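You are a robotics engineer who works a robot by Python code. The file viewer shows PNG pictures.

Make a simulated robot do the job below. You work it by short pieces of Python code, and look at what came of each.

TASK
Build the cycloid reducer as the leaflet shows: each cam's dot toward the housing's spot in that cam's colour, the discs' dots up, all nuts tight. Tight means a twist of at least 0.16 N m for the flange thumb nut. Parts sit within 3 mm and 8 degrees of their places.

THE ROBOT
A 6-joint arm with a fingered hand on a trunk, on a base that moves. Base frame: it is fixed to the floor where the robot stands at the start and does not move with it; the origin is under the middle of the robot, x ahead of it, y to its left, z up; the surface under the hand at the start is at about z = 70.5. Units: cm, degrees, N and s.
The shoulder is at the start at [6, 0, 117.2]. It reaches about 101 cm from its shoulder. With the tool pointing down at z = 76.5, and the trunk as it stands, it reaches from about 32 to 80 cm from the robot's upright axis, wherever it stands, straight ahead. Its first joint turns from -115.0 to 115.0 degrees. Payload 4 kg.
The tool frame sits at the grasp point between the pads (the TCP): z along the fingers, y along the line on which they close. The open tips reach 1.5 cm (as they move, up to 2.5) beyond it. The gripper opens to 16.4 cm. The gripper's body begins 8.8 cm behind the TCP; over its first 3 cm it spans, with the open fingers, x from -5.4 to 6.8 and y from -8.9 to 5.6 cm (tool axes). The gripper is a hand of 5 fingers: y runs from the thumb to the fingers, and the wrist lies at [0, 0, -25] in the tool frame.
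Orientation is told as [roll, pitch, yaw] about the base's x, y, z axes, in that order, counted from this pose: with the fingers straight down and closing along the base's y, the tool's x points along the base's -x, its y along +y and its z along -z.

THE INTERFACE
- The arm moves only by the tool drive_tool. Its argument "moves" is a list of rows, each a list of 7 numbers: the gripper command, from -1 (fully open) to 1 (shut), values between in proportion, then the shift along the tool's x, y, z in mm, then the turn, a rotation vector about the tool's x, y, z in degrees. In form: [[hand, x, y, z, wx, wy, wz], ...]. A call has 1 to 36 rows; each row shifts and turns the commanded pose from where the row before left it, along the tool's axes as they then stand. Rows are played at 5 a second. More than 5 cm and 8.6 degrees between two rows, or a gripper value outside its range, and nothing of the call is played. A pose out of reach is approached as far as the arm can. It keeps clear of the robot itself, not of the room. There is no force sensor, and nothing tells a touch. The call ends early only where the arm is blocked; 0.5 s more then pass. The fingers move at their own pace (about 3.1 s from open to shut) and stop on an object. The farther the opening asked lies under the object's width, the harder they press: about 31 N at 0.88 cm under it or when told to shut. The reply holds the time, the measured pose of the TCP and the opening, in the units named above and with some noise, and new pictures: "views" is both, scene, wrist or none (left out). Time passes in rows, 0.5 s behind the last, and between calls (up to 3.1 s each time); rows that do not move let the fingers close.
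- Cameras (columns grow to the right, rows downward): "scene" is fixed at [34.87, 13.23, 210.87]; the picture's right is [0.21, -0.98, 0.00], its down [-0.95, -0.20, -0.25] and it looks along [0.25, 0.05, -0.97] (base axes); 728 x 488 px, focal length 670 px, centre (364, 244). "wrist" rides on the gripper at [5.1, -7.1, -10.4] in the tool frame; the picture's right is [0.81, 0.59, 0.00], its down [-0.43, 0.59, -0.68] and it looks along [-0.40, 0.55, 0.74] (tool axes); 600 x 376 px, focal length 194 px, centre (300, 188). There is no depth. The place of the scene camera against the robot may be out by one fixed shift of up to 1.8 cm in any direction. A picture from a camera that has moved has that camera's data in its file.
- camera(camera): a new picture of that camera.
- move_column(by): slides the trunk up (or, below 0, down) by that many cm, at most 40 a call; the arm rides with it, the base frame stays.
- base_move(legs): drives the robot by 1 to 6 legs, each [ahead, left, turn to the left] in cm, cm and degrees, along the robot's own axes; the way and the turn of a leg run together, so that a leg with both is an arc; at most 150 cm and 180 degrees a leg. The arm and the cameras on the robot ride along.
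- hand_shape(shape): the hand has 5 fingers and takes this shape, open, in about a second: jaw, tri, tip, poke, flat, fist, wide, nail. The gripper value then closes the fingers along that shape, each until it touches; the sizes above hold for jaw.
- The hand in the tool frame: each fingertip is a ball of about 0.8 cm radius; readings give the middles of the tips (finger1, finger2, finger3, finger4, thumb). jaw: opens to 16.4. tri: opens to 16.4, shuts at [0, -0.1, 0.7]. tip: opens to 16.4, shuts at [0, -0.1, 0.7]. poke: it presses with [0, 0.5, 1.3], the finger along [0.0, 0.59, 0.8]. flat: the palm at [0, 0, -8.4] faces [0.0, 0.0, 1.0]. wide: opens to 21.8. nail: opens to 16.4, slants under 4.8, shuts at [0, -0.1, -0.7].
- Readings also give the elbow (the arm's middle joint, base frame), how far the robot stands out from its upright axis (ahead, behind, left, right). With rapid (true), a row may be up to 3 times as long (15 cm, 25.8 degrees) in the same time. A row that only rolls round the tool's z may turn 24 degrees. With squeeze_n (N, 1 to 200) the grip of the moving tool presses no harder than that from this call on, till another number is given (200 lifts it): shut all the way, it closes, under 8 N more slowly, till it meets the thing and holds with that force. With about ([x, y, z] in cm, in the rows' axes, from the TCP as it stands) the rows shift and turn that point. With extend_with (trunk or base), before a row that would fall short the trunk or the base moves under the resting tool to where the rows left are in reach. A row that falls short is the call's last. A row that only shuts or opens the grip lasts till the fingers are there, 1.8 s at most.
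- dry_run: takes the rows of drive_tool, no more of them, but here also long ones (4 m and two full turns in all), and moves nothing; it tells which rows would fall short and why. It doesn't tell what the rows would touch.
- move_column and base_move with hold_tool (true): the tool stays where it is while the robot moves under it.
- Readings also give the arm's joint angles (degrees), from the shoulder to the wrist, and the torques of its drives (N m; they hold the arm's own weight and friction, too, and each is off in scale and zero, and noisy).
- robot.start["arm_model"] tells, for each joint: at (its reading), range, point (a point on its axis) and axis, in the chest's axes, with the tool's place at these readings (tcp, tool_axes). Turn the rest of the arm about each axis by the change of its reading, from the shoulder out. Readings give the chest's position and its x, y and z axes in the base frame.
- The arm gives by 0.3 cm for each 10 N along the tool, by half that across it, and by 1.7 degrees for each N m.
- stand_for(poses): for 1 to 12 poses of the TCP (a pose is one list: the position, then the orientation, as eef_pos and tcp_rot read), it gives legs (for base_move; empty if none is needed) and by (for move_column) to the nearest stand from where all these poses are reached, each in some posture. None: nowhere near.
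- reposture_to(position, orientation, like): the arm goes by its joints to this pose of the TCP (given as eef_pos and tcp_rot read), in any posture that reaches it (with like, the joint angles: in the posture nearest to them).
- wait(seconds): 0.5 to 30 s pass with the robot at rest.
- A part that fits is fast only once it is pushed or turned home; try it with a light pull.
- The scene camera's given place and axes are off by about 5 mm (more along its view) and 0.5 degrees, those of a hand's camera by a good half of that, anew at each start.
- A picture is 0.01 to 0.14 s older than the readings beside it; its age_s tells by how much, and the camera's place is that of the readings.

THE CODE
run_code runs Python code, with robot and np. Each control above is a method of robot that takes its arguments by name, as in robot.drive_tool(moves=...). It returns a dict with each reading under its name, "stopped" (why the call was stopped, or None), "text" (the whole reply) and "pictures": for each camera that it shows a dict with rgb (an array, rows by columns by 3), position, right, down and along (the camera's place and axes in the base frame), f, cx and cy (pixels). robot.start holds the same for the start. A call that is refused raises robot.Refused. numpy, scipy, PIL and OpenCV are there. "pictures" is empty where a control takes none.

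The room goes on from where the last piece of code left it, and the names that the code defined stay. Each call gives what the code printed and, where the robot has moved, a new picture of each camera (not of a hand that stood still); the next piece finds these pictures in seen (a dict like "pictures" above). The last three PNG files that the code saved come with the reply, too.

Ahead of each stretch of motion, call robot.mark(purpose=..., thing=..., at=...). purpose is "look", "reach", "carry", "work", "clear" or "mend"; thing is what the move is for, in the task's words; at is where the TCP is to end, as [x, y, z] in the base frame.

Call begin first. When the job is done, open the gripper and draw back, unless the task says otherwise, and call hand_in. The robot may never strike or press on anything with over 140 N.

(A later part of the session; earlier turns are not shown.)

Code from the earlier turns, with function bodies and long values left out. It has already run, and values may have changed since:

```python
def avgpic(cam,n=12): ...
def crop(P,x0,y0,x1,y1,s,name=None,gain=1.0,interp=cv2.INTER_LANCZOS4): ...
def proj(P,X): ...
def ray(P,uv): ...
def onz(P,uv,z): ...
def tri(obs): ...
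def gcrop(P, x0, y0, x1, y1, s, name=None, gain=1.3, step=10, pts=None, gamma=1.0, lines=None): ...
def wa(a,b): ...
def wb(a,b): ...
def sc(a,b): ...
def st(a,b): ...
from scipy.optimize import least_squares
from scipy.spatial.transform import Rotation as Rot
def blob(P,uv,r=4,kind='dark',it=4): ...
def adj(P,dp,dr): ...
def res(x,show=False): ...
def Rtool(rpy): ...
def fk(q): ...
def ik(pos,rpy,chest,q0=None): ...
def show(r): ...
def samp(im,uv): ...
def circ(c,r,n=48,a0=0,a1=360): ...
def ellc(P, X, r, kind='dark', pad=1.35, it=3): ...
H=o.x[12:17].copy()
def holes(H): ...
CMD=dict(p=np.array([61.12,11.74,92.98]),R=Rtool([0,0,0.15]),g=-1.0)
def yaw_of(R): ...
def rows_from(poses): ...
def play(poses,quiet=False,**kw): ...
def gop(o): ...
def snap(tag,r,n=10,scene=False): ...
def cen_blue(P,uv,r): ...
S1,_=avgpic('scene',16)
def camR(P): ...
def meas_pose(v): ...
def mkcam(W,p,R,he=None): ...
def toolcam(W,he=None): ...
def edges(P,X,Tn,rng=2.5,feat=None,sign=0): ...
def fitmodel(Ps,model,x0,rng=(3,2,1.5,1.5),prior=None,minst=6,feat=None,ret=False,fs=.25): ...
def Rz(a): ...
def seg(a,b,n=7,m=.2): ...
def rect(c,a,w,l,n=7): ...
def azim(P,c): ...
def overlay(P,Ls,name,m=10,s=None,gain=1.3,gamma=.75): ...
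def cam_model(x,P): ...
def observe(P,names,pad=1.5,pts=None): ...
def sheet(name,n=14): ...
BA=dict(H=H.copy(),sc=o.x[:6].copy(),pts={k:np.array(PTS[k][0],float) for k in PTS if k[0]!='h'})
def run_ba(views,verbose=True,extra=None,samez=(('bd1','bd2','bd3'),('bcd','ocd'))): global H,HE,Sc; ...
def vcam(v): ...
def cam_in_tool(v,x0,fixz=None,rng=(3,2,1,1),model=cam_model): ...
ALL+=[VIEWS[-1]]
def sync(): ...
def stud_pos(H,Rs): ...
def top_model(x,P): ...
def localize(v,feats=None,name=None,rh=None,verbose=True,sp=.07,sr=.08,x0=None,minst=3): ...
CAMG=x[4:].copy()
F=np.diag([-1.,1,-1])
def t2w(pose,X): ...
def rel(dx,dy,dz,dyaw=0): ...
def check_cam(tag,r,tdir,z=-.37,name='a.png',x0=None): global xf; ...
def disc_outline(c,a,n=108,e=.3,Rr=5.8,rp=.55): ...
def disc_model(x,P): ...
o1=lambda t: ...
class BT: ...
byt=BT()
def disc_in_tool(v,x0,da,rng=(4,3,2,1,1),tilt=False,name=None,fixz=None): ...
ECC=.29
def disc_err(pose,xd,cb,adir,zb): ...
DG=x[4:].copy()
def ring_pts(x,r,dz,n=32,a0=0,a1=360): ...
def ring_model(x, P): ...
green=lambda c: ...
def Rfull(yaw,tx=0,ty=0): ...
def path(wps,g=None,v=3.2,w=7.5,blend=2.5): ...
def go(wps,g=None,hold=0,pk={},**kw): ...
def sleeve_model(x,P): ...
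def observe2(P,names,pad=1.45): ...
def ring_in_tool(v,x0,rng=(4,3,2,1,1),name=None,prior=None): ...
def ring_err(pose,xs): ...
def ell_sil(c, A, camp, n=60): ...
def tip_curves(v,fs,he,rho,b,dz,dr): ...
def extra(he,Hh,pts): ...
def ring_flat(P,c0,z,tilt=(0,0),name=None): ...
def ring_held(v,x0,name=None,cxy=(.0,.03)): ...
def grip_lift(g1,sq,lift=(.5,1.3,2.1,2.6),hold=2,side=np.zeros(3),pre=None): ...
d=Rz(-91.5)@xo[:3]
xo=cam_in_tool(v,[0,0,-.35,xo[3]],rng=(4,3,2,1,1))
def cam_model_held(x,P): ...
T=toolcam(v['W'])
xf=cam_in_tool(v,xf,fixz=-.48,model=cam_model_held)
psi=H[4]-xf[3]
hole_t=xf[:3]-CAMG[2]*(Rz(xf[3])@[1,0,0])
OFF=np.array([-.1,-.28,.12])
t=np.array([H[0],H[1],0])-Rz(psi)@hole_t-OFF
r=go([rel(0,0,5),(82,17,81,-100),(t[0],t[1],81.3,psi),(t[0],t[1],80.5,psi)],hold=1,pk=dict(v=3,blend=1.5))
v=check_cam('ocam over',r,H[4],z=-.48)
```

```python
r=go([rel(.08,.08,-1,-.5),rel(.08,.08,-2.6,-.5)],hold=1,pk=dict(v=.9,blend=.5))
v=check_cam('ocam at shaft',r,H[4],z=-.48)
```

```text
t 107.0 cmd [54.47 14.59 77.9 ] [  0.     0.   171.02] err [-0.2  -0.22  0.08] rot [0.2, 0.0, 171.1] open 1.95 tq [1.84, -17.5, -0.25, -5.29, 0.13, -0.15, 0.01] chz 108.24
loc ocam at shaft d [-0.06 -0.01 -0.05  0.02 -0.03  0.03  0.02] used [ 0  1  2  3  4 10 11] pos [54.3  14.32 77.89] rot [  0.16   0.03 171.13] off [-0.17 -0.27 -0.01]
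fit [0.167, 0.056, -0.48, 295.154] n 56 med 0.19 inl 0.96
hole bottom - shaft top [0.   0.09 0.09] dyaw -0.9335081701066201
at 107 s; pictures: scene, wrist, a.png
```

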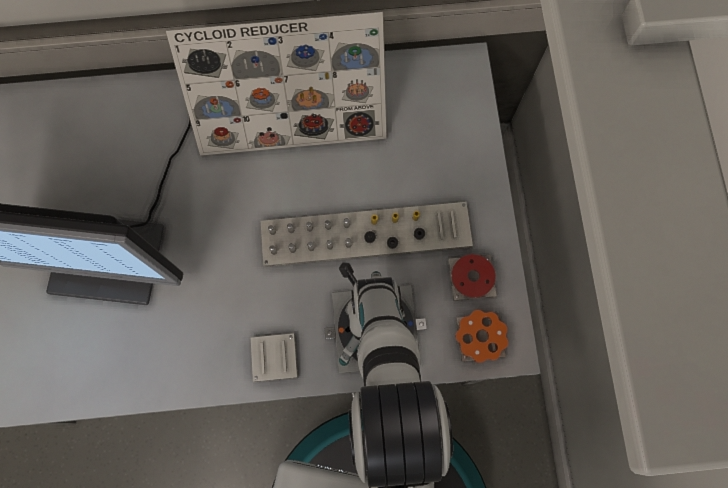

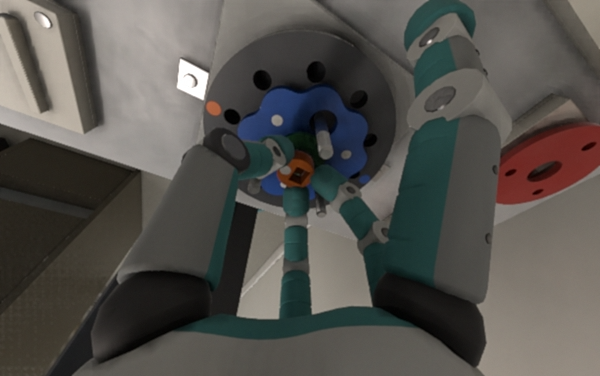

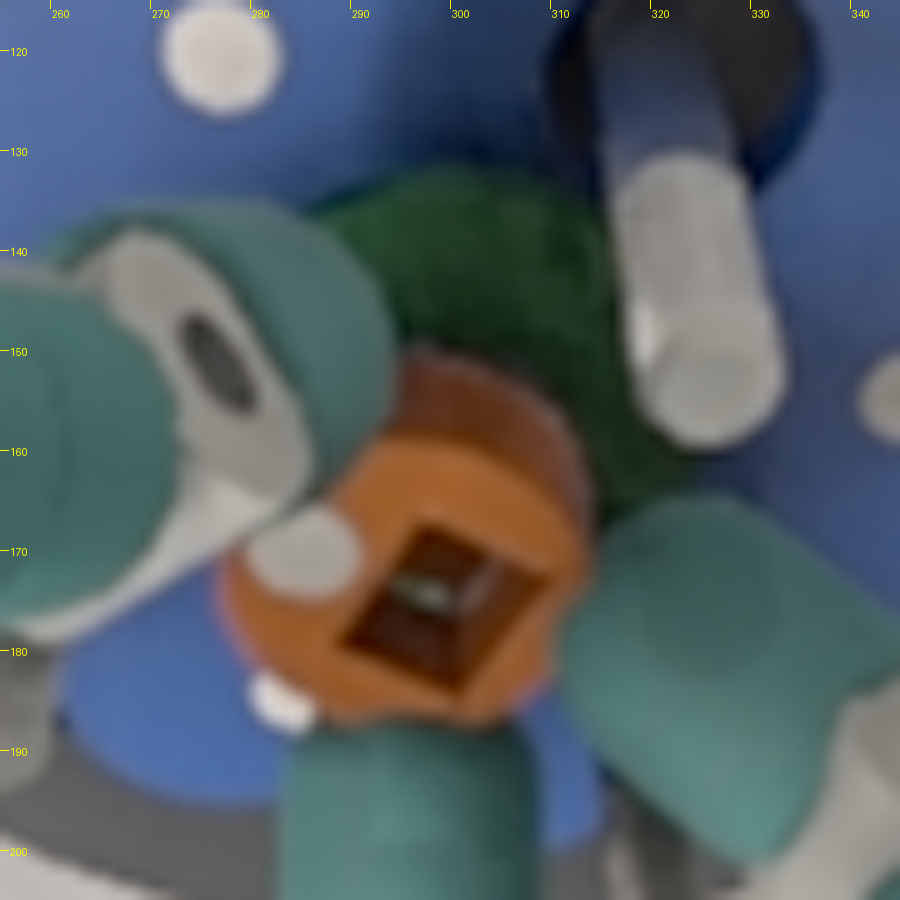

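```python
r=go([rel(0,-.09,-.05,.3),rel(0,-.09,-.65,.3)],hold=1,pk=dict(v=.3,blend=.05))
v=check_cam('ocam entering',r,H[4],z=-.48); print(r['fingertips'])
```

```text
t 108.3 cmd [54.47 14.5  77.25] [  0.     0.   171.32] err [-0.15 -0.3   0.09] rot [0.2, -0.1, 171.1] open 1.98 tq [0.96, -17.33, -0.11, -5.62, -0.05, -0.29, 0.14] chz 108.24
loc ocam entering d [-0.05  0.03 -0.04  0.01 -0.04  0.04  0.02] used [ 0  1  2  3  4 10 11] pos [54.27 14.2  77.33] rot [  0.19  -0.01 171.13] off [-0.2  -0.3   0.08]
fit [0.2, 0.059, -0.48, 293.777] n 54 med 0.17 inl 0.91
hole bottom - shaft top [-0.07 -0.03 -0.47] dyaw -2.312261537158065
[[8.91, -2.89, 0.5], [0.99, 1.54, 0.64], [-1.21, 1.62, 0.6], [-8.84, -2.88, 0.43], [0.02, -1.76, 0.72]]
at 108 s; pictures: scene, wrist, a.png
```

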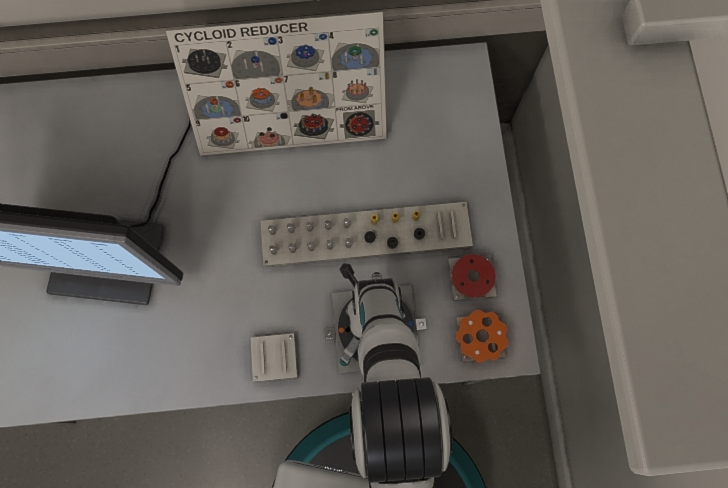

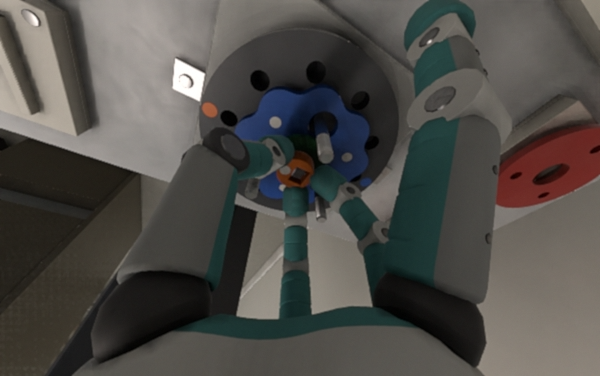

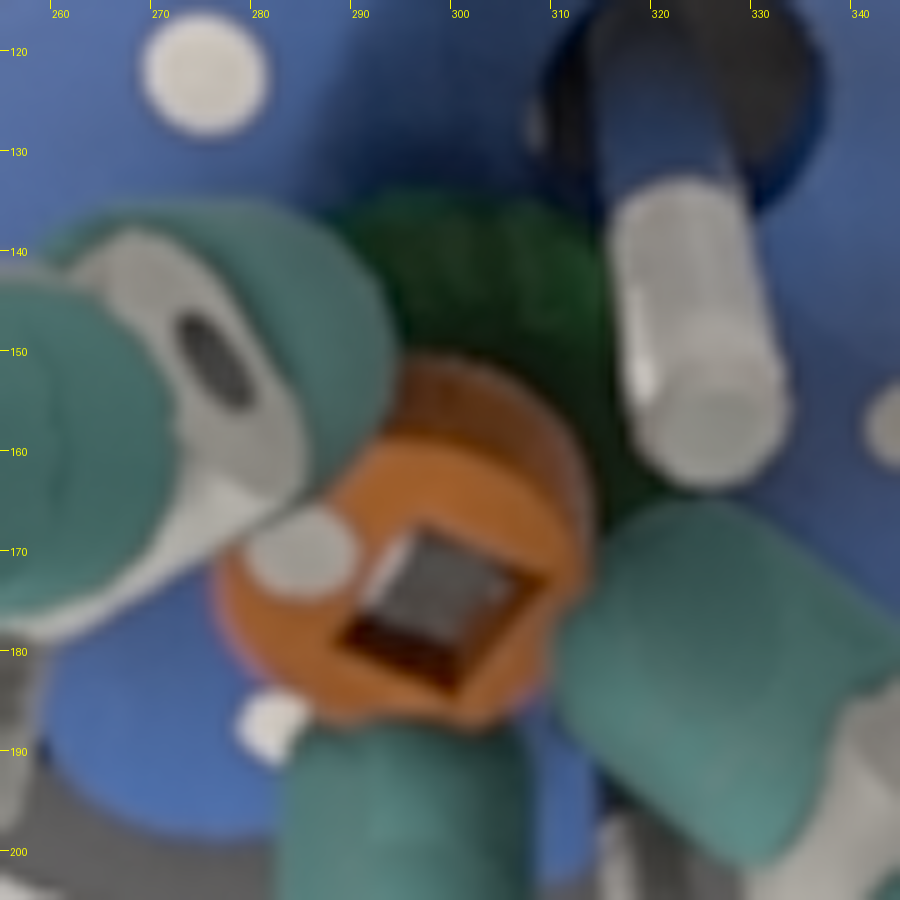

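```python
r=go([rel(.04,0,-1.12)],hold=1,pk=dict(v=.45))
v=check_cam('ocam seated',r,H[4],z=-.48); print(r['fingertips'])
Sb=adj(S1,BA['sc'][:3],BA['sc'][3:])
dots=onz(Sb,[(470.5,322.8),(499.3,332.8),(477.1,352.4)],BA['pts']['bd1'][2]); c=dots.mean(0); a=np.degrees(np.arctan2(*(dots[0]-c)[[1,0]]))-60
for da in(10,-10): odisc=fitmodel([Sb],lambda x,P:disc_model(np.r_[x[:2],c[2],x[2],x[3],DG[1:]],P),[c[0],c[1],a,da],rng=(2,1.5,1),minst=10)
odisc=np.r_[odisc[:2],c[2],odisc[2:]]
overlay(Sb,disc_model(np.r_[odisc,DG[1:]],Sb),'b.png');
```

```text
t 109.6 cmd [54.51 14.5  76.13] [  0.     0.   171.32] err [-0.25 -0.28  0.33] rot [0.3, 0.0, 171.1] open 1.89 tq [1.5, -15.7, -0.25, -4.52, -0.09, -0.48, 0.14] chz 108.14
loc ocam seated d [-0.05  0.    0.04 -0.02 -0.04 -0.02  0.03] used [ 0  1  2  3  4 10] pos [54.29 14.18 76.49] rot [  0.29   0.   171.05] off [-0.22 -0.33  0.36]
fit [0.139, 0.08, -0.479, 296.359] n 48 med 0.26 inl 0.79
hole bottom - shaft top [ 0.02 -0.09 -1.31] dyaw 0.18653193813315738
[[8.91, -2.89, 0.5], [1.11, 1.37, 0.67], [-1.21, 1.5, 0.7], [-8.84, -2.88, 0.43], [0.02, -1.76, 0.72]]
fit [56.727, -7.79, -7.764, 9.361] n 143 med 0.15 inl 0.95
fit [56.731, -7.779, -7.77, -10.127] n 222 med 0.15 inl 0.96
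at 110 s; pictures: scene, wrist, a.png, b.png
```

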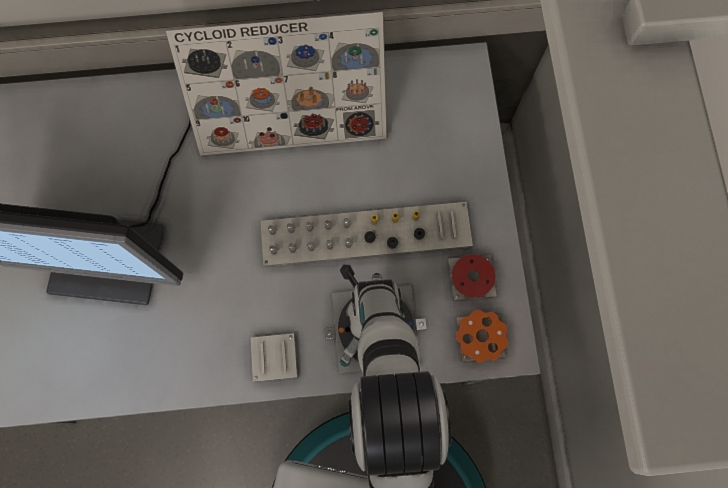

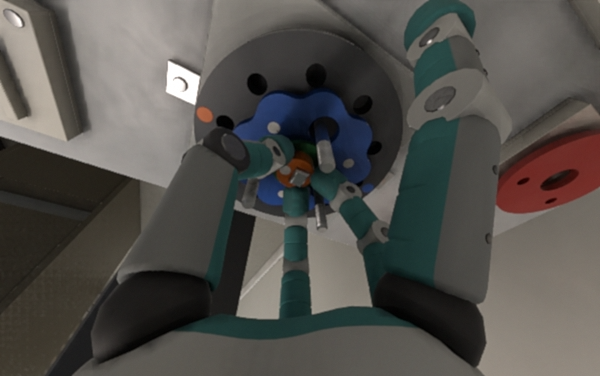

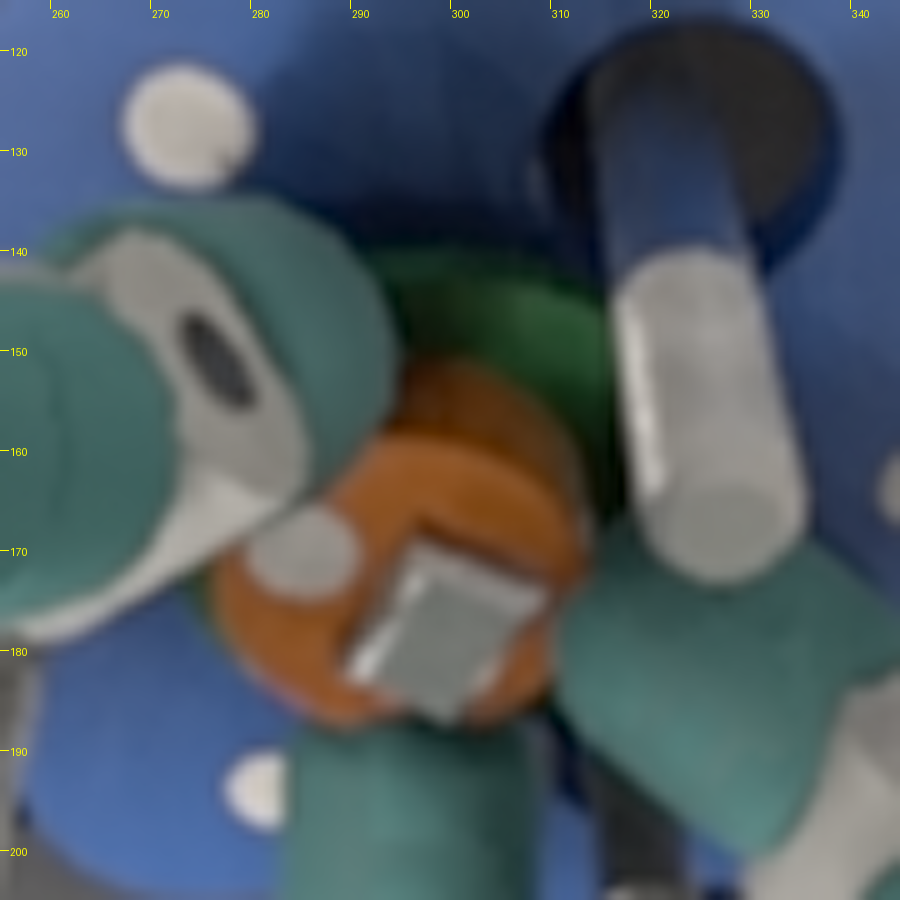

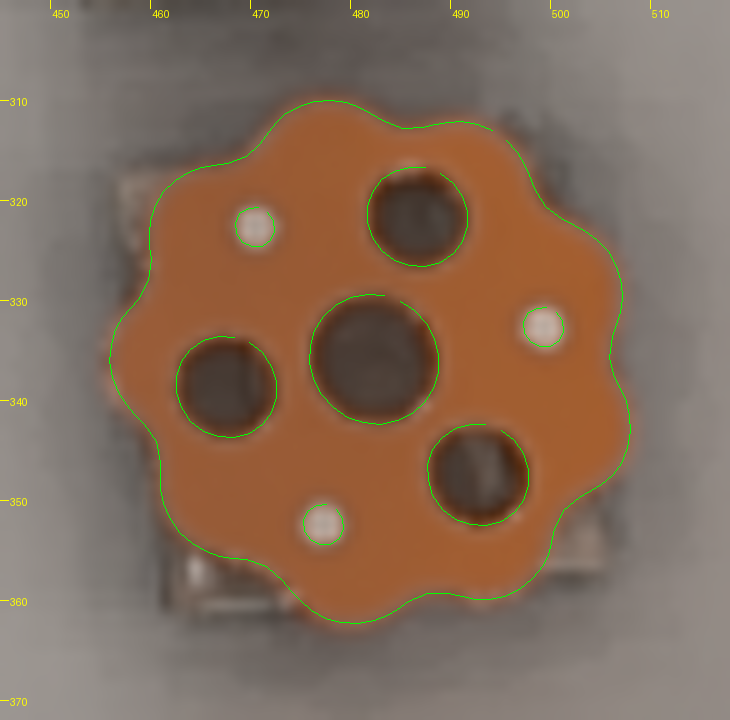

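```python
robot.mark(purpose='clear',thing='orange cam',at=[54.2,14.2,81])
r=go([rel(0,0,.35)],g=gop(3.3),hold=0,pk=dict(v=.6),quiet=True); print(r['fingertips'])
psi=-127.8; OFF=np.array([-.15,-.27,.08])
c=odisc[:3]-Rz(psi)@[0,.2,0]-OFF
robot.mark(purpose='reach',thing='orange disc',at=[c[0],c[1],74.3])
r=go([rel(0,0,1.0,-2),rel(0,0,5.3,-2),(c[0],c[1],81,psi),(c[0],c[1],76.8,psi)],g=lambda p,s: gop(12.6) if (p[2]>80.6 or p[1]<12) else gop(3.3),hold=1,pk=dict(v=2.8,blend=1.5)); print(r['fingertips'])
v=snap('odisc hover',r,scene=True); p,R=meas_pose(v); print(p-v['cp'])
xd=disc_in_tool(v,np.r_[(R@F).T@(odisc[:3]-p),odisc[3]-psi],-10,name='a.png',tilt=True)
gcrop(v['S'],330,285,430,370,8,'b.png',1.4,gamma=.8);
```

```text
[[11.2, -3.55, -0.96], [1.41, 2.01, 0.66], [-1.48, 1.97, 0.7], [-11.29, -3.63, -1.14], [-0.02, -2.51, 0.67]]
t 114.5 cmd [56.72 -7.39 76.8 ] [   0.     0.  -127.8] err [-0.33 -0.36  0.19] rot [-0.1, -0.1, -127.8] open 12.55 tq [2.1, -18.93, 0.21, -4.46, 0.02, -0.1, 0.14] chz 108.17
[[11.32, -3.63, -1.08], [4.17, 5.72, 0.83], [-4.2, 5.68, 0.63], [-11.21, -3.75, -0.99], [0.06, -7.13, 0.72]]
[-0.21 -0.38  0.14]
fit [-0.153, 0.23, -3.071, 119.973, 0.114, 0.582] n 222 med 0.13 inl 0.95
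at 115 s; pictures: scene, wrist, a.png, b.png
```

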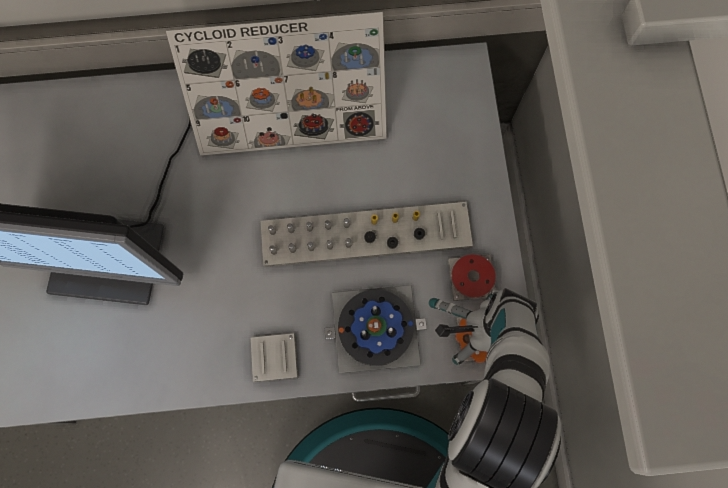

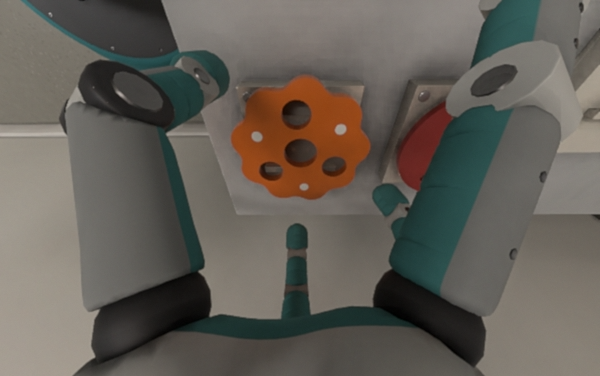

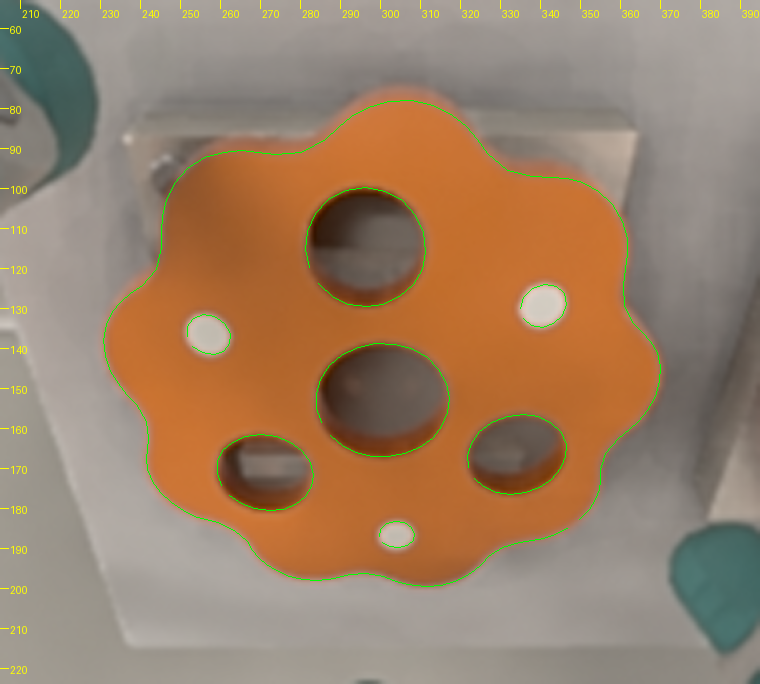

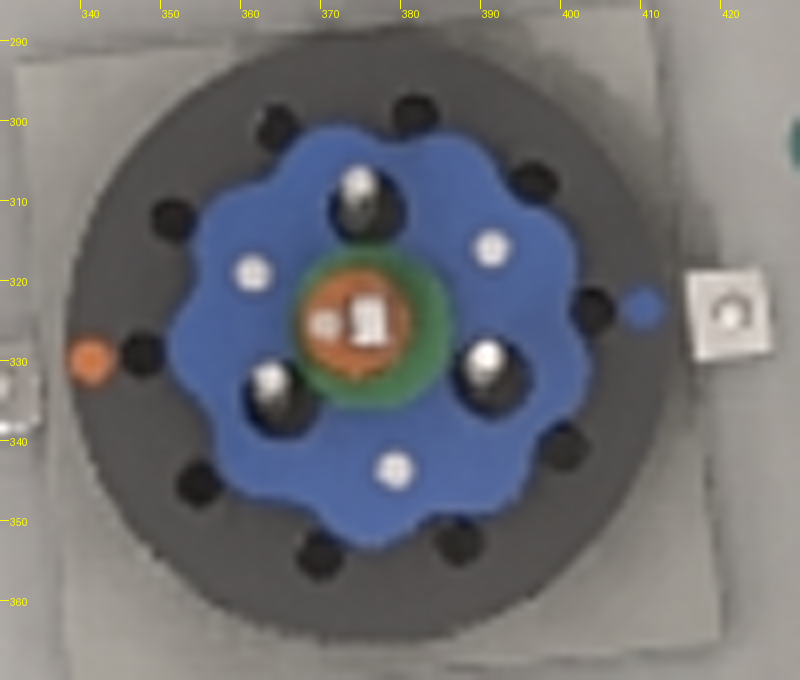

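```python
d=Rz(psi)@(xd[:3]-[0,.15,0])
r=go([rel(d[0],d[1],-1),rel(d[0],d[1],xd[2]+.36)],hold=0,pk=dict(v=1.1,blend=.5),quiet=True)
r=grip_lift(gop(8.4),14,lift=(.4,1.2,2.2,3.0),hold=3)
v=snap('odisc lift',r); xd=disc_in_tool(v,[0,.1,-.4,xd[3]],-10,tilt=True,name='a.png')
```

```text
t 119.6 cmd [56.88 -7.32 77.09] [   0.     0.  -127.8] err [-0.26 -0.35  0.09] rot [-0.1, -0.1, -127.8] open 10.48 tq [1.25, -18.64, -0.24, -5.39, -0.04, -0.02, 0.14] chz 108.17
[[8.83, -2.9, 0.48], [3.17, 4.42, 0.66], [-3.31, 4.32, 0.58], [-8.96, -2.9, 0.46], [0.02, -5.88, 0.72]]
fit [0.071, -0.02, -0.349, 120.229, 0.082, 0.305] n 204 med 0.16 inl 0.96
at 120 s; pictures: scene, wrist, a.png
```

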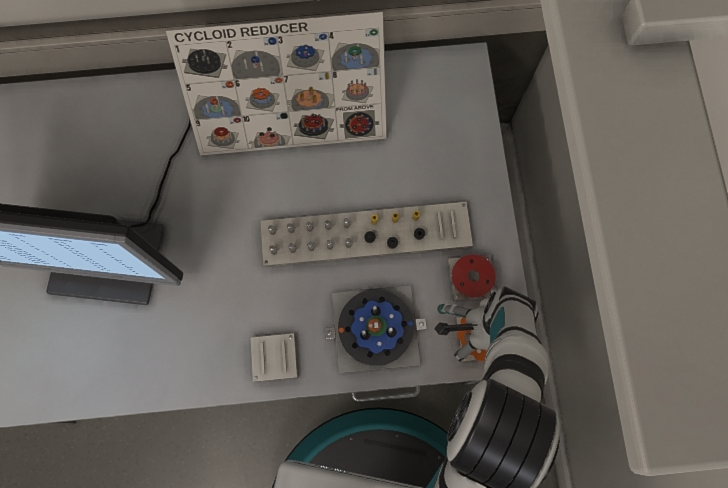

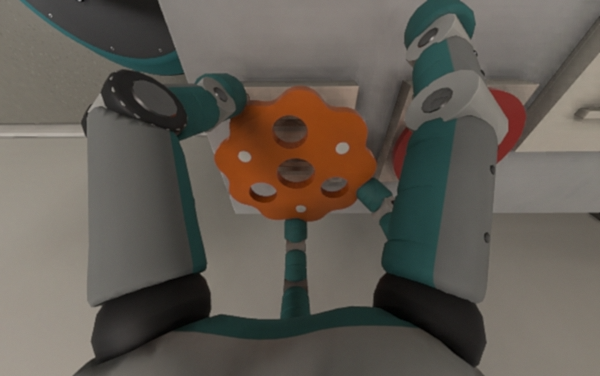

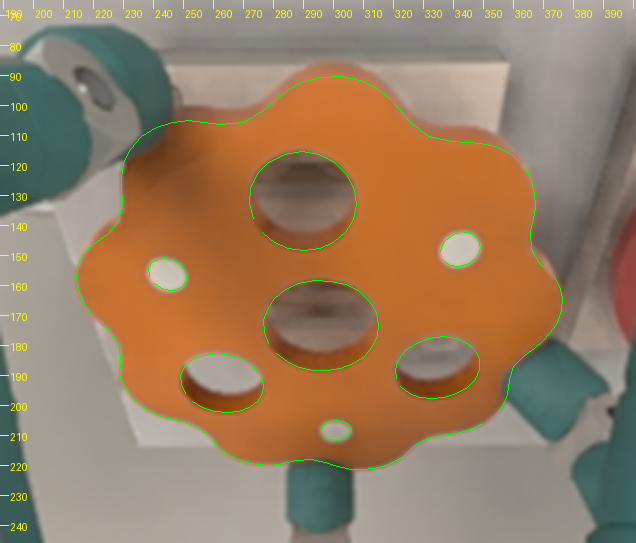

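```python
co=np.array([H[0],H[1],0])+ECC*(Rz(H[4])@[1,0,0]); ZO=H[2]+1.3
robot.mark(purpose='carry',thing='orange disc',at=[co[0],co[1],76.1])
OFF=np.array([-.13,-.3,.1]); psi=H[4]-90-xd[3]; t=co-Rz(psi)@xd[:3]-OFF
r=go([rel(0,1,4.2,3),(t[0],t[1],81.3,psi),(t[0],t[1],80.3,psi)],hold=1,pk=dict(v=2.6,blend=1.8))
v=snap('odisc over',r); pose=localize(v)
xd=disc_in_tool(v,xd,-10,tilt=True); e=disc_err(pose,xd,co,H[4]-90,ZO)
```

```text
t 122.6 cmd [54.29 14.56 80.3 ] [   0.      0.   -103.01] err [-0.28 -0.3   0.16] rot [0.0, -0.1, -103.2] open 10.54 tq [1.36, -17.8, -0.02, -6.07, -0.04, -0.09, 0.13] chz 108.16
loc odisc over d [-0.   -0.01 -0.06 -0.01  0.01  0.02  0.03] used [ 0  1  9 10] pos [54.14 14.23 80.33] rot [  -0.05   -0.08 -103.12] off [-0.14 -0.34  0.03]
fit [0.06, 0.038, -0.348, 120.696, -0.053, 0.476] n 203 med 0.14 inl 0.97
disc bottom - seat [ 0.04 -0.04  4.22] dyaw 0.3534498889579254
at 123 s; pictures: scene, wrist
```

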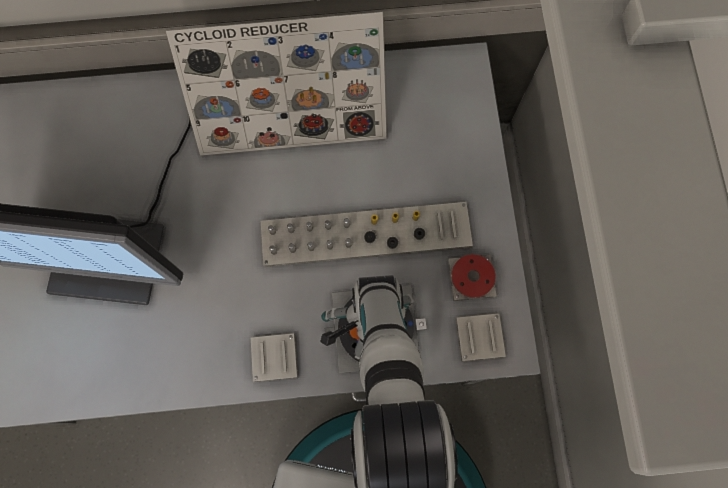

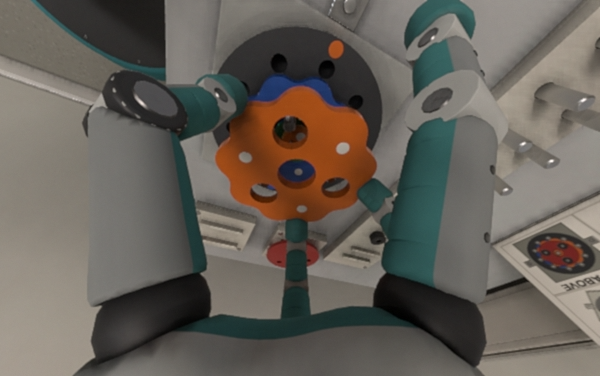

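```python
r=go([rel(-e[0],-e[1],-1,-.3),rel(-e[0],-e[1],-(e[2]-1.2),-.3)],hold=1,pk=dict(v=1.1,blend=.5))
v=snap('odisc low',r); pose=localize(v)
xd=disc_in_tool(v,xd,-10,tilt=True); e=disc_err(pose,xd,co,H[4]-90,ZO)
if np.abs(e[:2]).max()<.12:
    r=go([rel(-e[0],-e[1],-.1),rel(-e[0],-e[1],-e[2]-.15)],hold=1,pk=dict(v=.35,blend=.05))
    v=snap('odisc on',r); pose=localize(v)
    xd=disc_in_tool(v,xd,-10,tilt=True,name='a.png'); e=disc_err(pose,xd,co,H[4]-90,ZO)
```

```text
t 123.8 cmd [54.25 14.6  77.28] [   0.      0.   -103.31] err [-0.11 -0.12  0.1 ] rot [-0.2, -0.2, -103.5] open 10.55 tq [1.42, -18.53, 0.03, -5.24, -0.08, -0.12, 0.1] chz 108.16
loc odisc low d [-0.02  0.01  0.    0.    0.01  0.04  0.03] used [ 0  9 10] pos [54.16 14.43 77.34] rot [  -0.24   -0.15 -103.55] off [-0.08 -0.18  0.06]
fit [0.055, 0.017, -0.303, 120.529, -0.266, 0.374] n 196 med 0.16 inl 0.93
disc bottom - seat [0.04 0.17 1.27] dyaw -0.23713976244152946
at 124 s; pictures: scene, wrist
```

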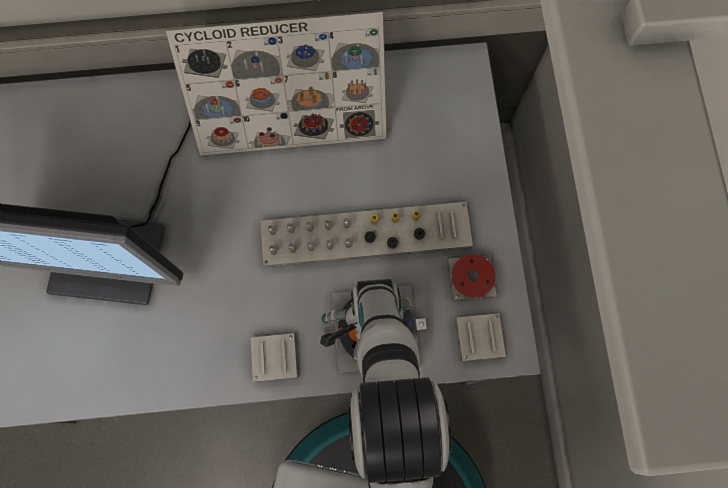

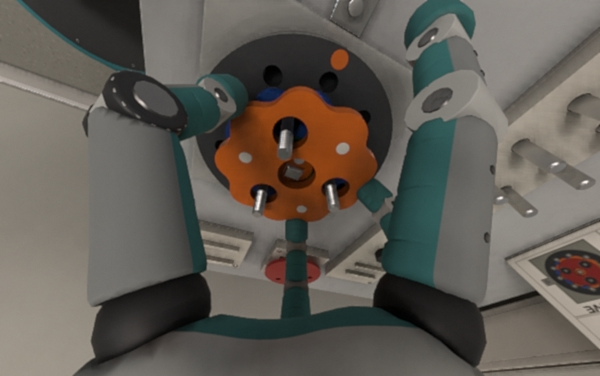

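```python
r=go([rel(-.04,-.2,-.2,.1)],hold=1,pk=dict(v=.35))
v=snap('odisc low2',r); pose=localize(v)
xd=disc_in_tool(v,xd,-10,tilt=True); e=disc_err(pose,xd,co,H[4]-90,ZO)
if np.abs(e[:2]).max()<.1:
    r=go([rel(-e[0]*.7,-e[1]*.7,-.1),rel(-e[0]*.7,-e[1]*.7,-e[2]-.15)],hold=1,pk=dict(v=.35,blend=.05))
    v=snap('odisc on',r); pose=localize(v)
    xd=disc_in_tool(v,xd,-10,tilt=True,name='a.png'); e=disc_err(pose,xd,co,H[4]-90,ZO)
```

```text
t 124.7 cmd [54.21 14.4  77.08] [   0.      0.   -103.21] err [-0.11 -0.16  0.04] rot [-0.2, -0.1, -103.6] open 10.55 tq [1.26, -17.91, -0.19, -4.91, -0.02, -0.08, 0.1] chz 108.16
loc odisc low2 d [-0.09 -0.08 -0.   -0.    0.    0.04  0.03] used [ 0  1  9 10] pos [54.11 14.15 77.18] rot [  -0.2    -0.05 -103.54] off [-0.09 -0.25  0.1 ]
fit [0.057, 0.02, -0.301, 120.55, -0.213, 0.423] n 201 med 0.17 inl 0.97
disc bottom - seat [-0.01 -0.11  1.12] dyaw -0.20654879787726088
at 125 s; pictures: scene, wrist
```

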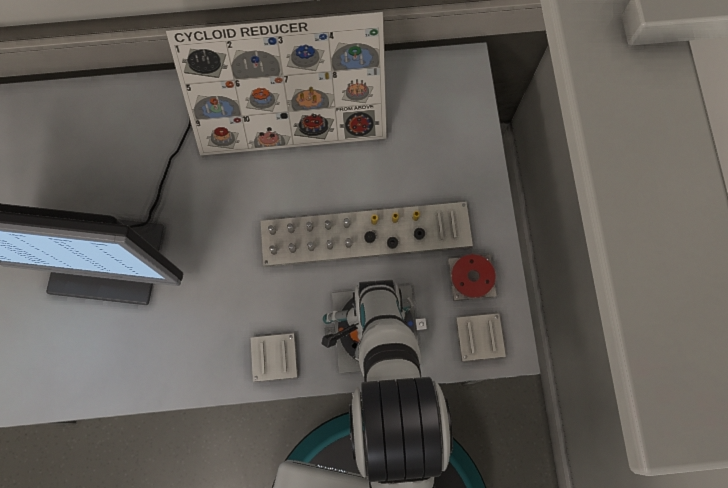

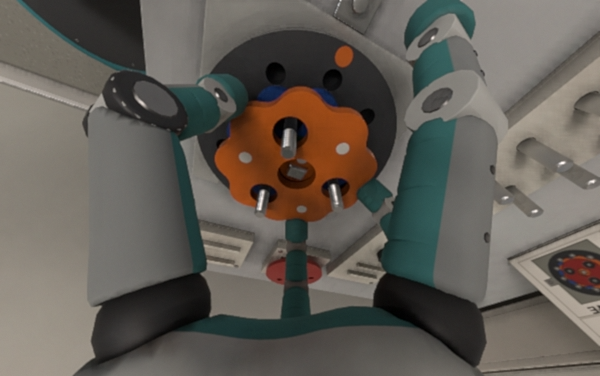

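```python
r=go([rel(0,.08,-.1),rel(0,.08,-e[2]-.12)],hold=1,pk=dict(v=.35,blend=.05))
v=snap('odisc on',r); pose=localize(v)
xd=disc_in_tool(v,xd,-10,tilt=True,name='a.png'); e=disc_err(pose,xd,co,H[4]-90,ZO)
```

```text
t 126.6 cmd [54.21 14.48 75.84] [   0.      0.   -103.21] err [-0.22 -0.25  0.19] rot [-0.2, -0.5, -103.4] open 9.1 tq [2.0, -17.65, 0.1, -5.69, -0.13, -0.82, 0.09] chz 108.16
loc odisc on d [-0.08 -0.05 -0.01  0.01 -0.   -0.01  0.03] used [ 0  1  9 10] pos [54.03 14.18 76.01] rot [  -0.25   -0.42 -103.48] off [-0.18 -0.31  0.17]
fit [0.278, 0.249, -0.594, 122.551, 3.02, 3.261] n 56 med 0.25 inl 0.75
disc bottom - seat [ 0.08 -0.36 -0.35] dyaw 1.8456081698007551
at 127 s; pictures: scene, wrist, a.png
```

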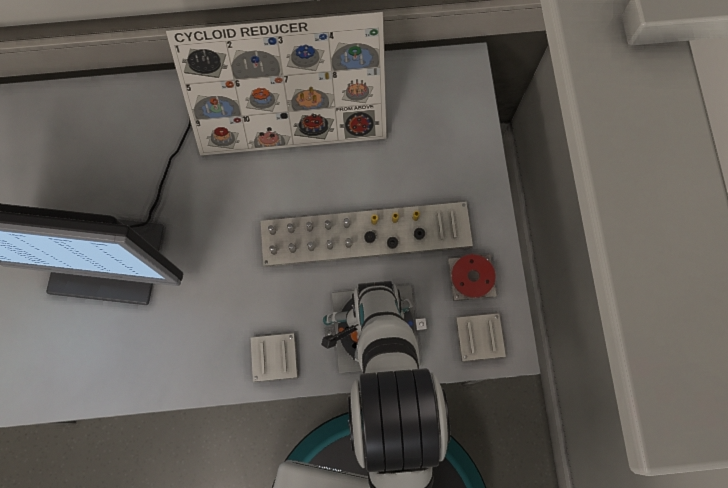

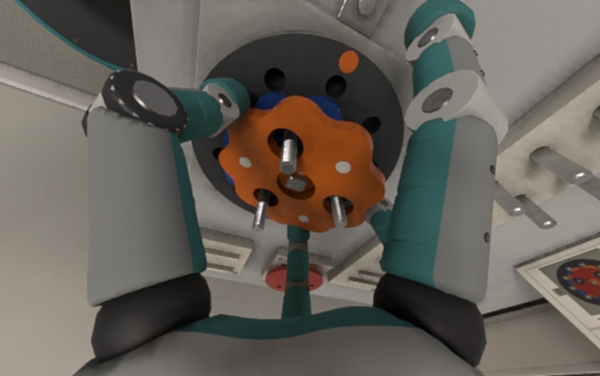

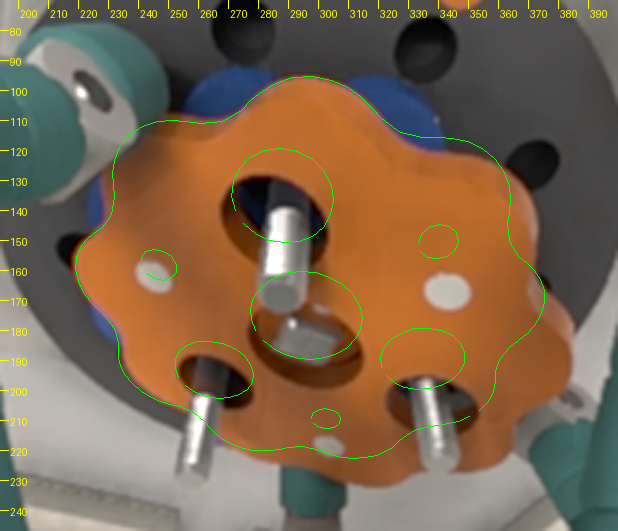

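```python
print(r['fingertips'])
T=toolcam(v['W'])
# start from the dots and holes
uv=np.array([(245.5,162),(343,167),(303.5,218.5),(295.5,185)])
def mpts(x):
    R=Rot.from_rotvec(np.radians([x[4],x[5],0])).as_matrix()
    Ps=[Rz(x[3]+60+120*k)@[3.567,0,0] for k in (1,0,2)]+[np.zeros(3)]
    return np.array(Ps)@R.T+x[:3]
print(proj(T,mpts(np.array([.05,0,-.3,120.5,0,0]))))
oo=least_squares(lambda x:(proj(T,mpts(x))-uv).ravel(),[0,0,1,120,0,10]); print(oo.x,oo.cost)
def disc_in_tool2(v,x0,da,rng=(3,2,1,1),name=None):
    T=toolcam(v['W'])
    def m(x,P):
        L=disc_model(np.r_[0,0,0,x[3],da,DG[1:]],P); R=Rot.from_rotvec(np.radians([x[4],x[5],0])).as_matrix()
        return [l@R.T+x[:3] for l in L]
    x=fitmodel(T,m,x0,rng=rng,minst=10)
    if name: overlay(T,m(x,T),name,m=25)
    return x
xd=disc_in_tool2(v,oo.x,-10,name='a.png')
def disc_w(pose,xd):
    n=(pose[1]@F)@Rot.from_rotvec(np.radians([xd[4],xd[5],0])).as_matrix()[:,2]; X=t2w(pose,xd[:3])-.8*n
    print('bottom centre - seat',X-[co[0],co[1],ZO],'normal deg',np.degrees(np.arcsin(n[:2])),'dyaw',(xd[3]+yaw_of(pose[1])[2]-(H[4]-90)+60)%120-60); return X-[co[0],co[1],ZO],n
disc_w(pose,xd)
gcrop(byt['odisc low2']['W'],265,140,330,200,12,'b.png',1.6,gamma=.7);
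```

```text
[[8.83, -2.9, 0.48], [2.44, 3.84, 0.55], [-3.17, 4.51, 0.59], [-8.96, -2.9, 0.46], [0.0, -5.72, 0.61]]
[[245.17 157.34]
 [342.9  148.36]
 [301.64 209.07]
 [296.5  175.01]]
[  0.17   0.07   0.65 123.47   6.22  15.58] 0.25889054299281167
fit [0.161, 0.061, 0.72, 123.539, 5.691, 15.666] n 186 med 0.15 inl 0.94
bottom centre - seat [ 0.05 -0.    1.  ] normal deg [ -8.76 -13.5 ] dyaw 2.833580706097109
at 127 s; pictures: a.png, b.png
```

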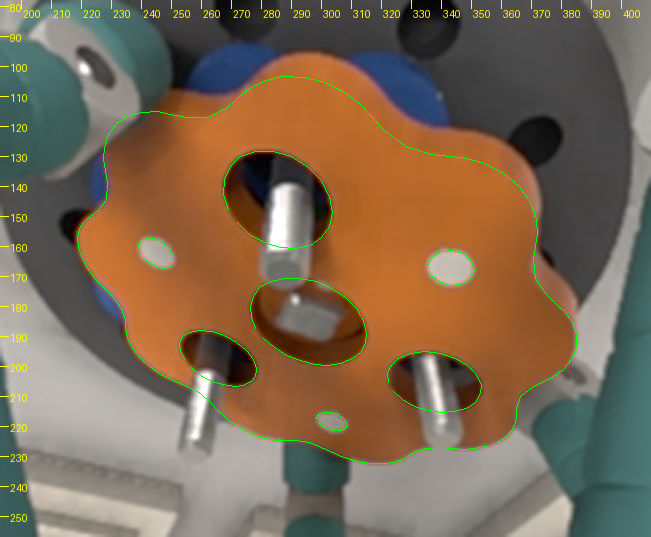

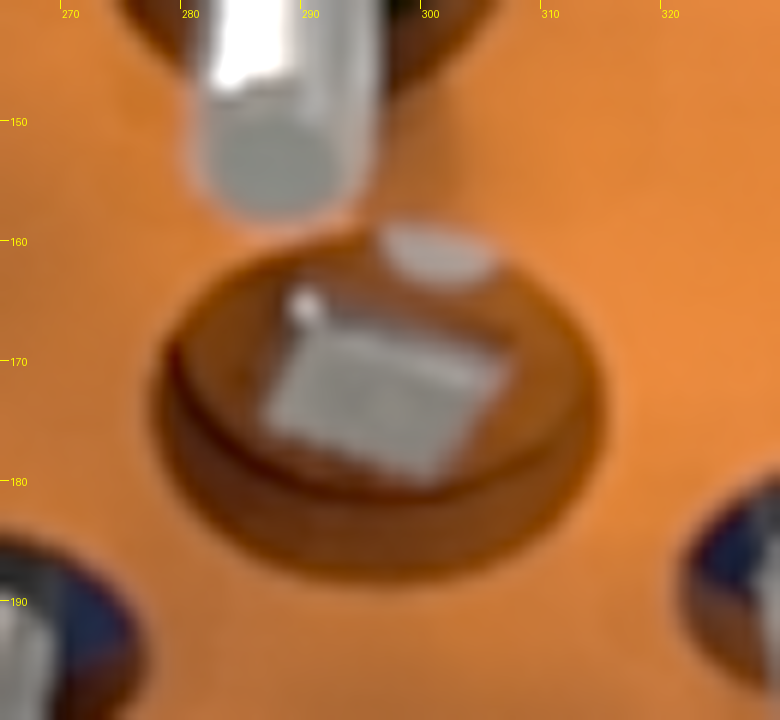

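```python
robot.mark(purpose='mend',thing='orange disc (caught on the cam)',at=[54.1,14.3,76.0])
u=Rz(57)@[.1,0,0]; p0=CMD['p']+u; R0=CMD['R']
r=play([(p0,R0,CMD['g'])]+[(p0,R0,gop(o_)) for o_ in (9.4,10.0,10.6,11.2,11.9)]); print(r['fingertips'])
v=snap('odisc released',r); pose=localize(v)
gcrop(v['W'],200,60,400,250,5,'a.png',1.4,gamma=.8)
for z0 in (-.25,.7):
    xd=disc_in_tool2(v,np.array([.1,0,z0,122,0,0]),-10,rng=(4,3,2,1,1)); disc_w(pose,xd)
```

```text
t 129.4 cmd [54.26 14.57 75.84] [   0.      0.   -103.21] err [-0.31 -0.35  0.01] rot [-0.1, -0.1, -103.5] open 11.73 tq [1.76, -17.49, 0.29, -4.91, 0.02, -0.03, 0.11] chz 108.16
[[11.31, -3.6, -1.01], [3.89, 5.43, 0.65], [-4.0, 5.53, 0.62], [-11.06, -3.64, -0.81], [0.05, -6.8, 0.59]]
loc odisc released d [ 0.06  0.07  0.07  0.02 -0.01  0.    0.03] used [ 0  1  9 10] pos [54.1  14.31 75.86] rot [  -0.13   -0.09 -103.52] off [-0.16 -0.26  0.02]
fit [0.151, 0.038, 0.029, 119.445, -0.009, 0.229] n 187 med 0.15 inl 0.93
bottom centre - seat [-0.02 -0.05  0.12] normal deg [ 0.1  -0.17] dyaw -1.2949360770894316
fit [0.151, 0.038, 0.029, 119.445, -0.009, 0.229] n 187 med 0.15 inl 0.93
bottom centre - seat [-0.02 -0.05  0.12] normal deg [ 0.1  -0.17] dyaw -1.295046267200874
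at 129 s; pictures: scene, wrist, a.png
```

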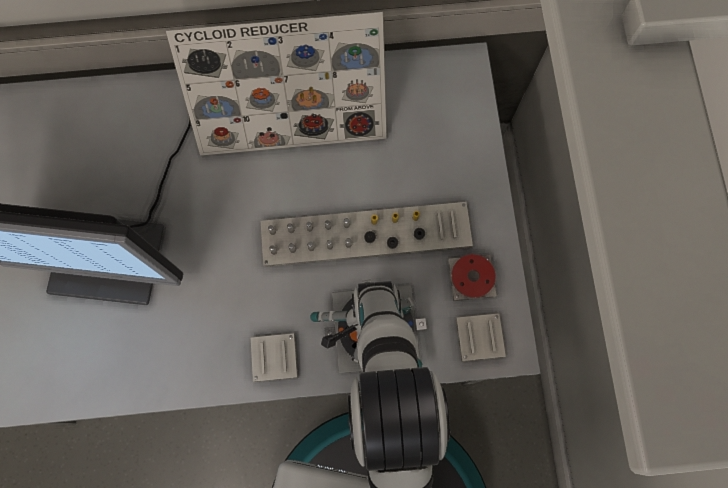

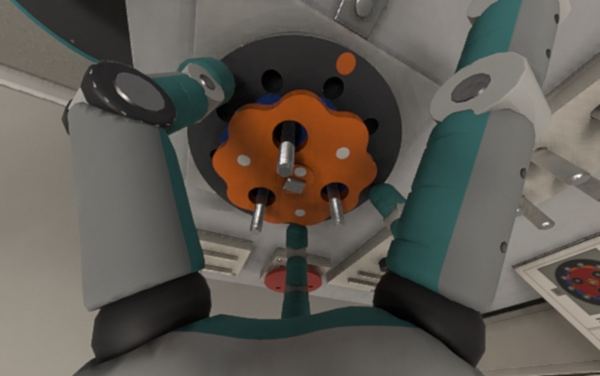

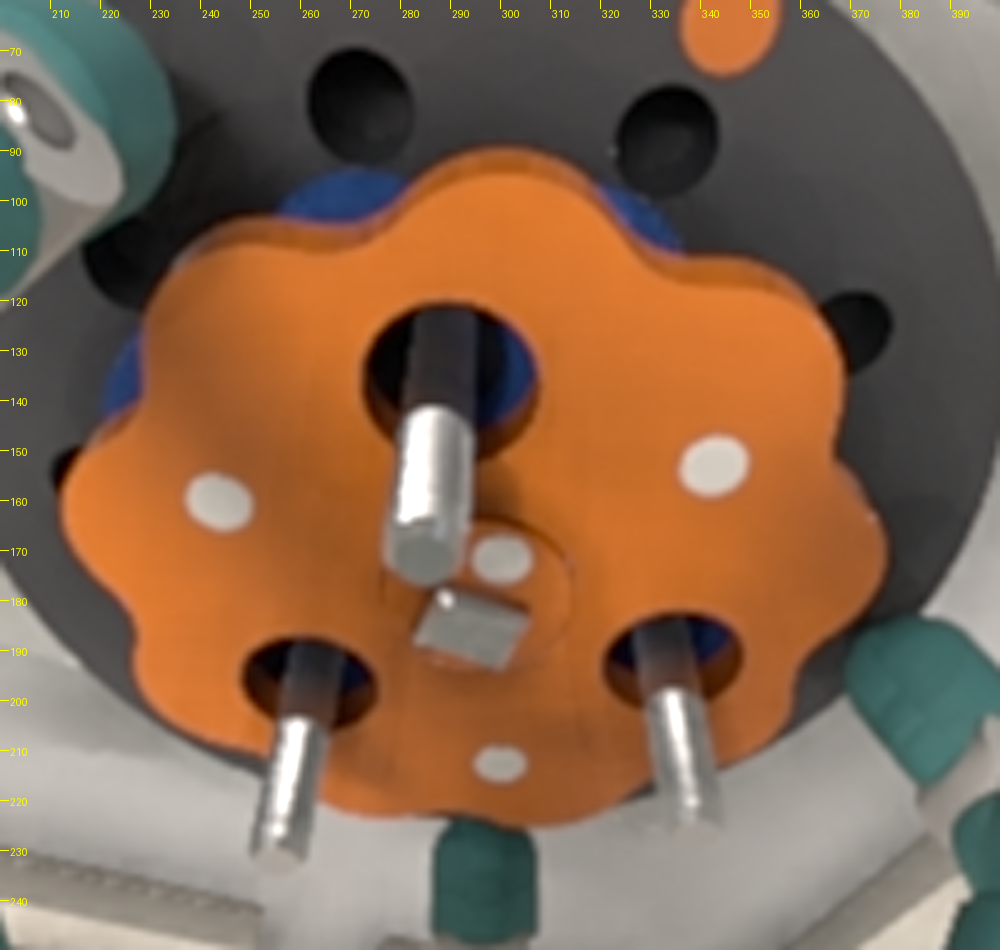

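```python
d=Rz(-103.5)@(xd[:3]-[.06,.02,0])
r=go([rel(d[0]*.8,d[1],.3,0)],g=gop(9.0),hold=3,squeeze_n=8,pk=dict(v=.4)); print(r['fingertips'])
v=snap('odisc regrip',r); pose=localize(v); xd=disc_in_tool2(v,xd-[.05,0,.3,0,0,0],-10,rng=(4,3,2,1,1)); e,n=disc_w(pose,xd)
dy=-((xd[3]+yaw_of(pose[1])[2]-(H[4]-90)+60)%120-60)
r=go([rel(0,0,-.2,dy+np.sign(dy)*.2)],hold=1,pk=dict(v=.3))
v=snap('odisc trued',r); pose=localize(v); xd=disc_in_tool2(v,xd,-10); e,n=disc_w(pose,xd)
```

```text
t 131.6 cmd [54.26 14.48 76.14] [   0.      0.   -103.21] err [-0.26 -0.23 -0.  ] rot [-0.1, -0.1, -103.5] open 9.86 tq [1.13, -18.3, 0.55, -4.98, 0.05, -0.02, 0.05] chz 108.16
[[9.55, -3.14, 0.21], [3.38, 4.39, 0.62], [-3.26, 4.51, 0.54], [-9.99, -3.27, -0.06], [-0.04, -5.99, 0.57]]
loc odisc regrip d [ 0.03 -0.04 -0.04  0.   -0.    0.02  0.03] used [ 0  1  9 10] pos [54.14 14.21 76.1 ] rot [  -0.16   -0.08 -103.54] off [-0.12 -0.26 -0.04]
fit [0.07, -0.086, -0.107, 120.774, -0.327, 0.184] n 188 med 0.16 inl 0.91
bottom centre - seat [-0.09 -0.03  0.23] normal deg [ 0.45 -0.22] dyaw 0.01386547152770845
t 132.5 cmd [54.26 14.48 75.94] [   0.      0.   -103.42] err [-0.22 -0.22  0.1 ] rot [-0.1, -0.1, -103.5] open 9.86 tq [1.68, -17.82, 0.08, -4.46, -0.08, -0.01, 0.07] chz 108.16
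loc odisc trued d [ 0.03 -0.03 -0.08 -0.    0.   -0.01  0.03] used [ 0  1  9 10] pos [54.14 14.19 76.  ] rot [  -0.13   -0.09 -103.51] off [-0.11 -0.29  0.06]
fit [0.066, -0.084, -0.096, 120.802, -0.246, 0.16] n 184 med 0.14 inl 0.92
bottom centre - seat [-0.08 -0.06  0.14] normal deg [ 0.35 -0.15] dyaw 0.06886846957117143
at 133 s; pictures: scene, wrist
```

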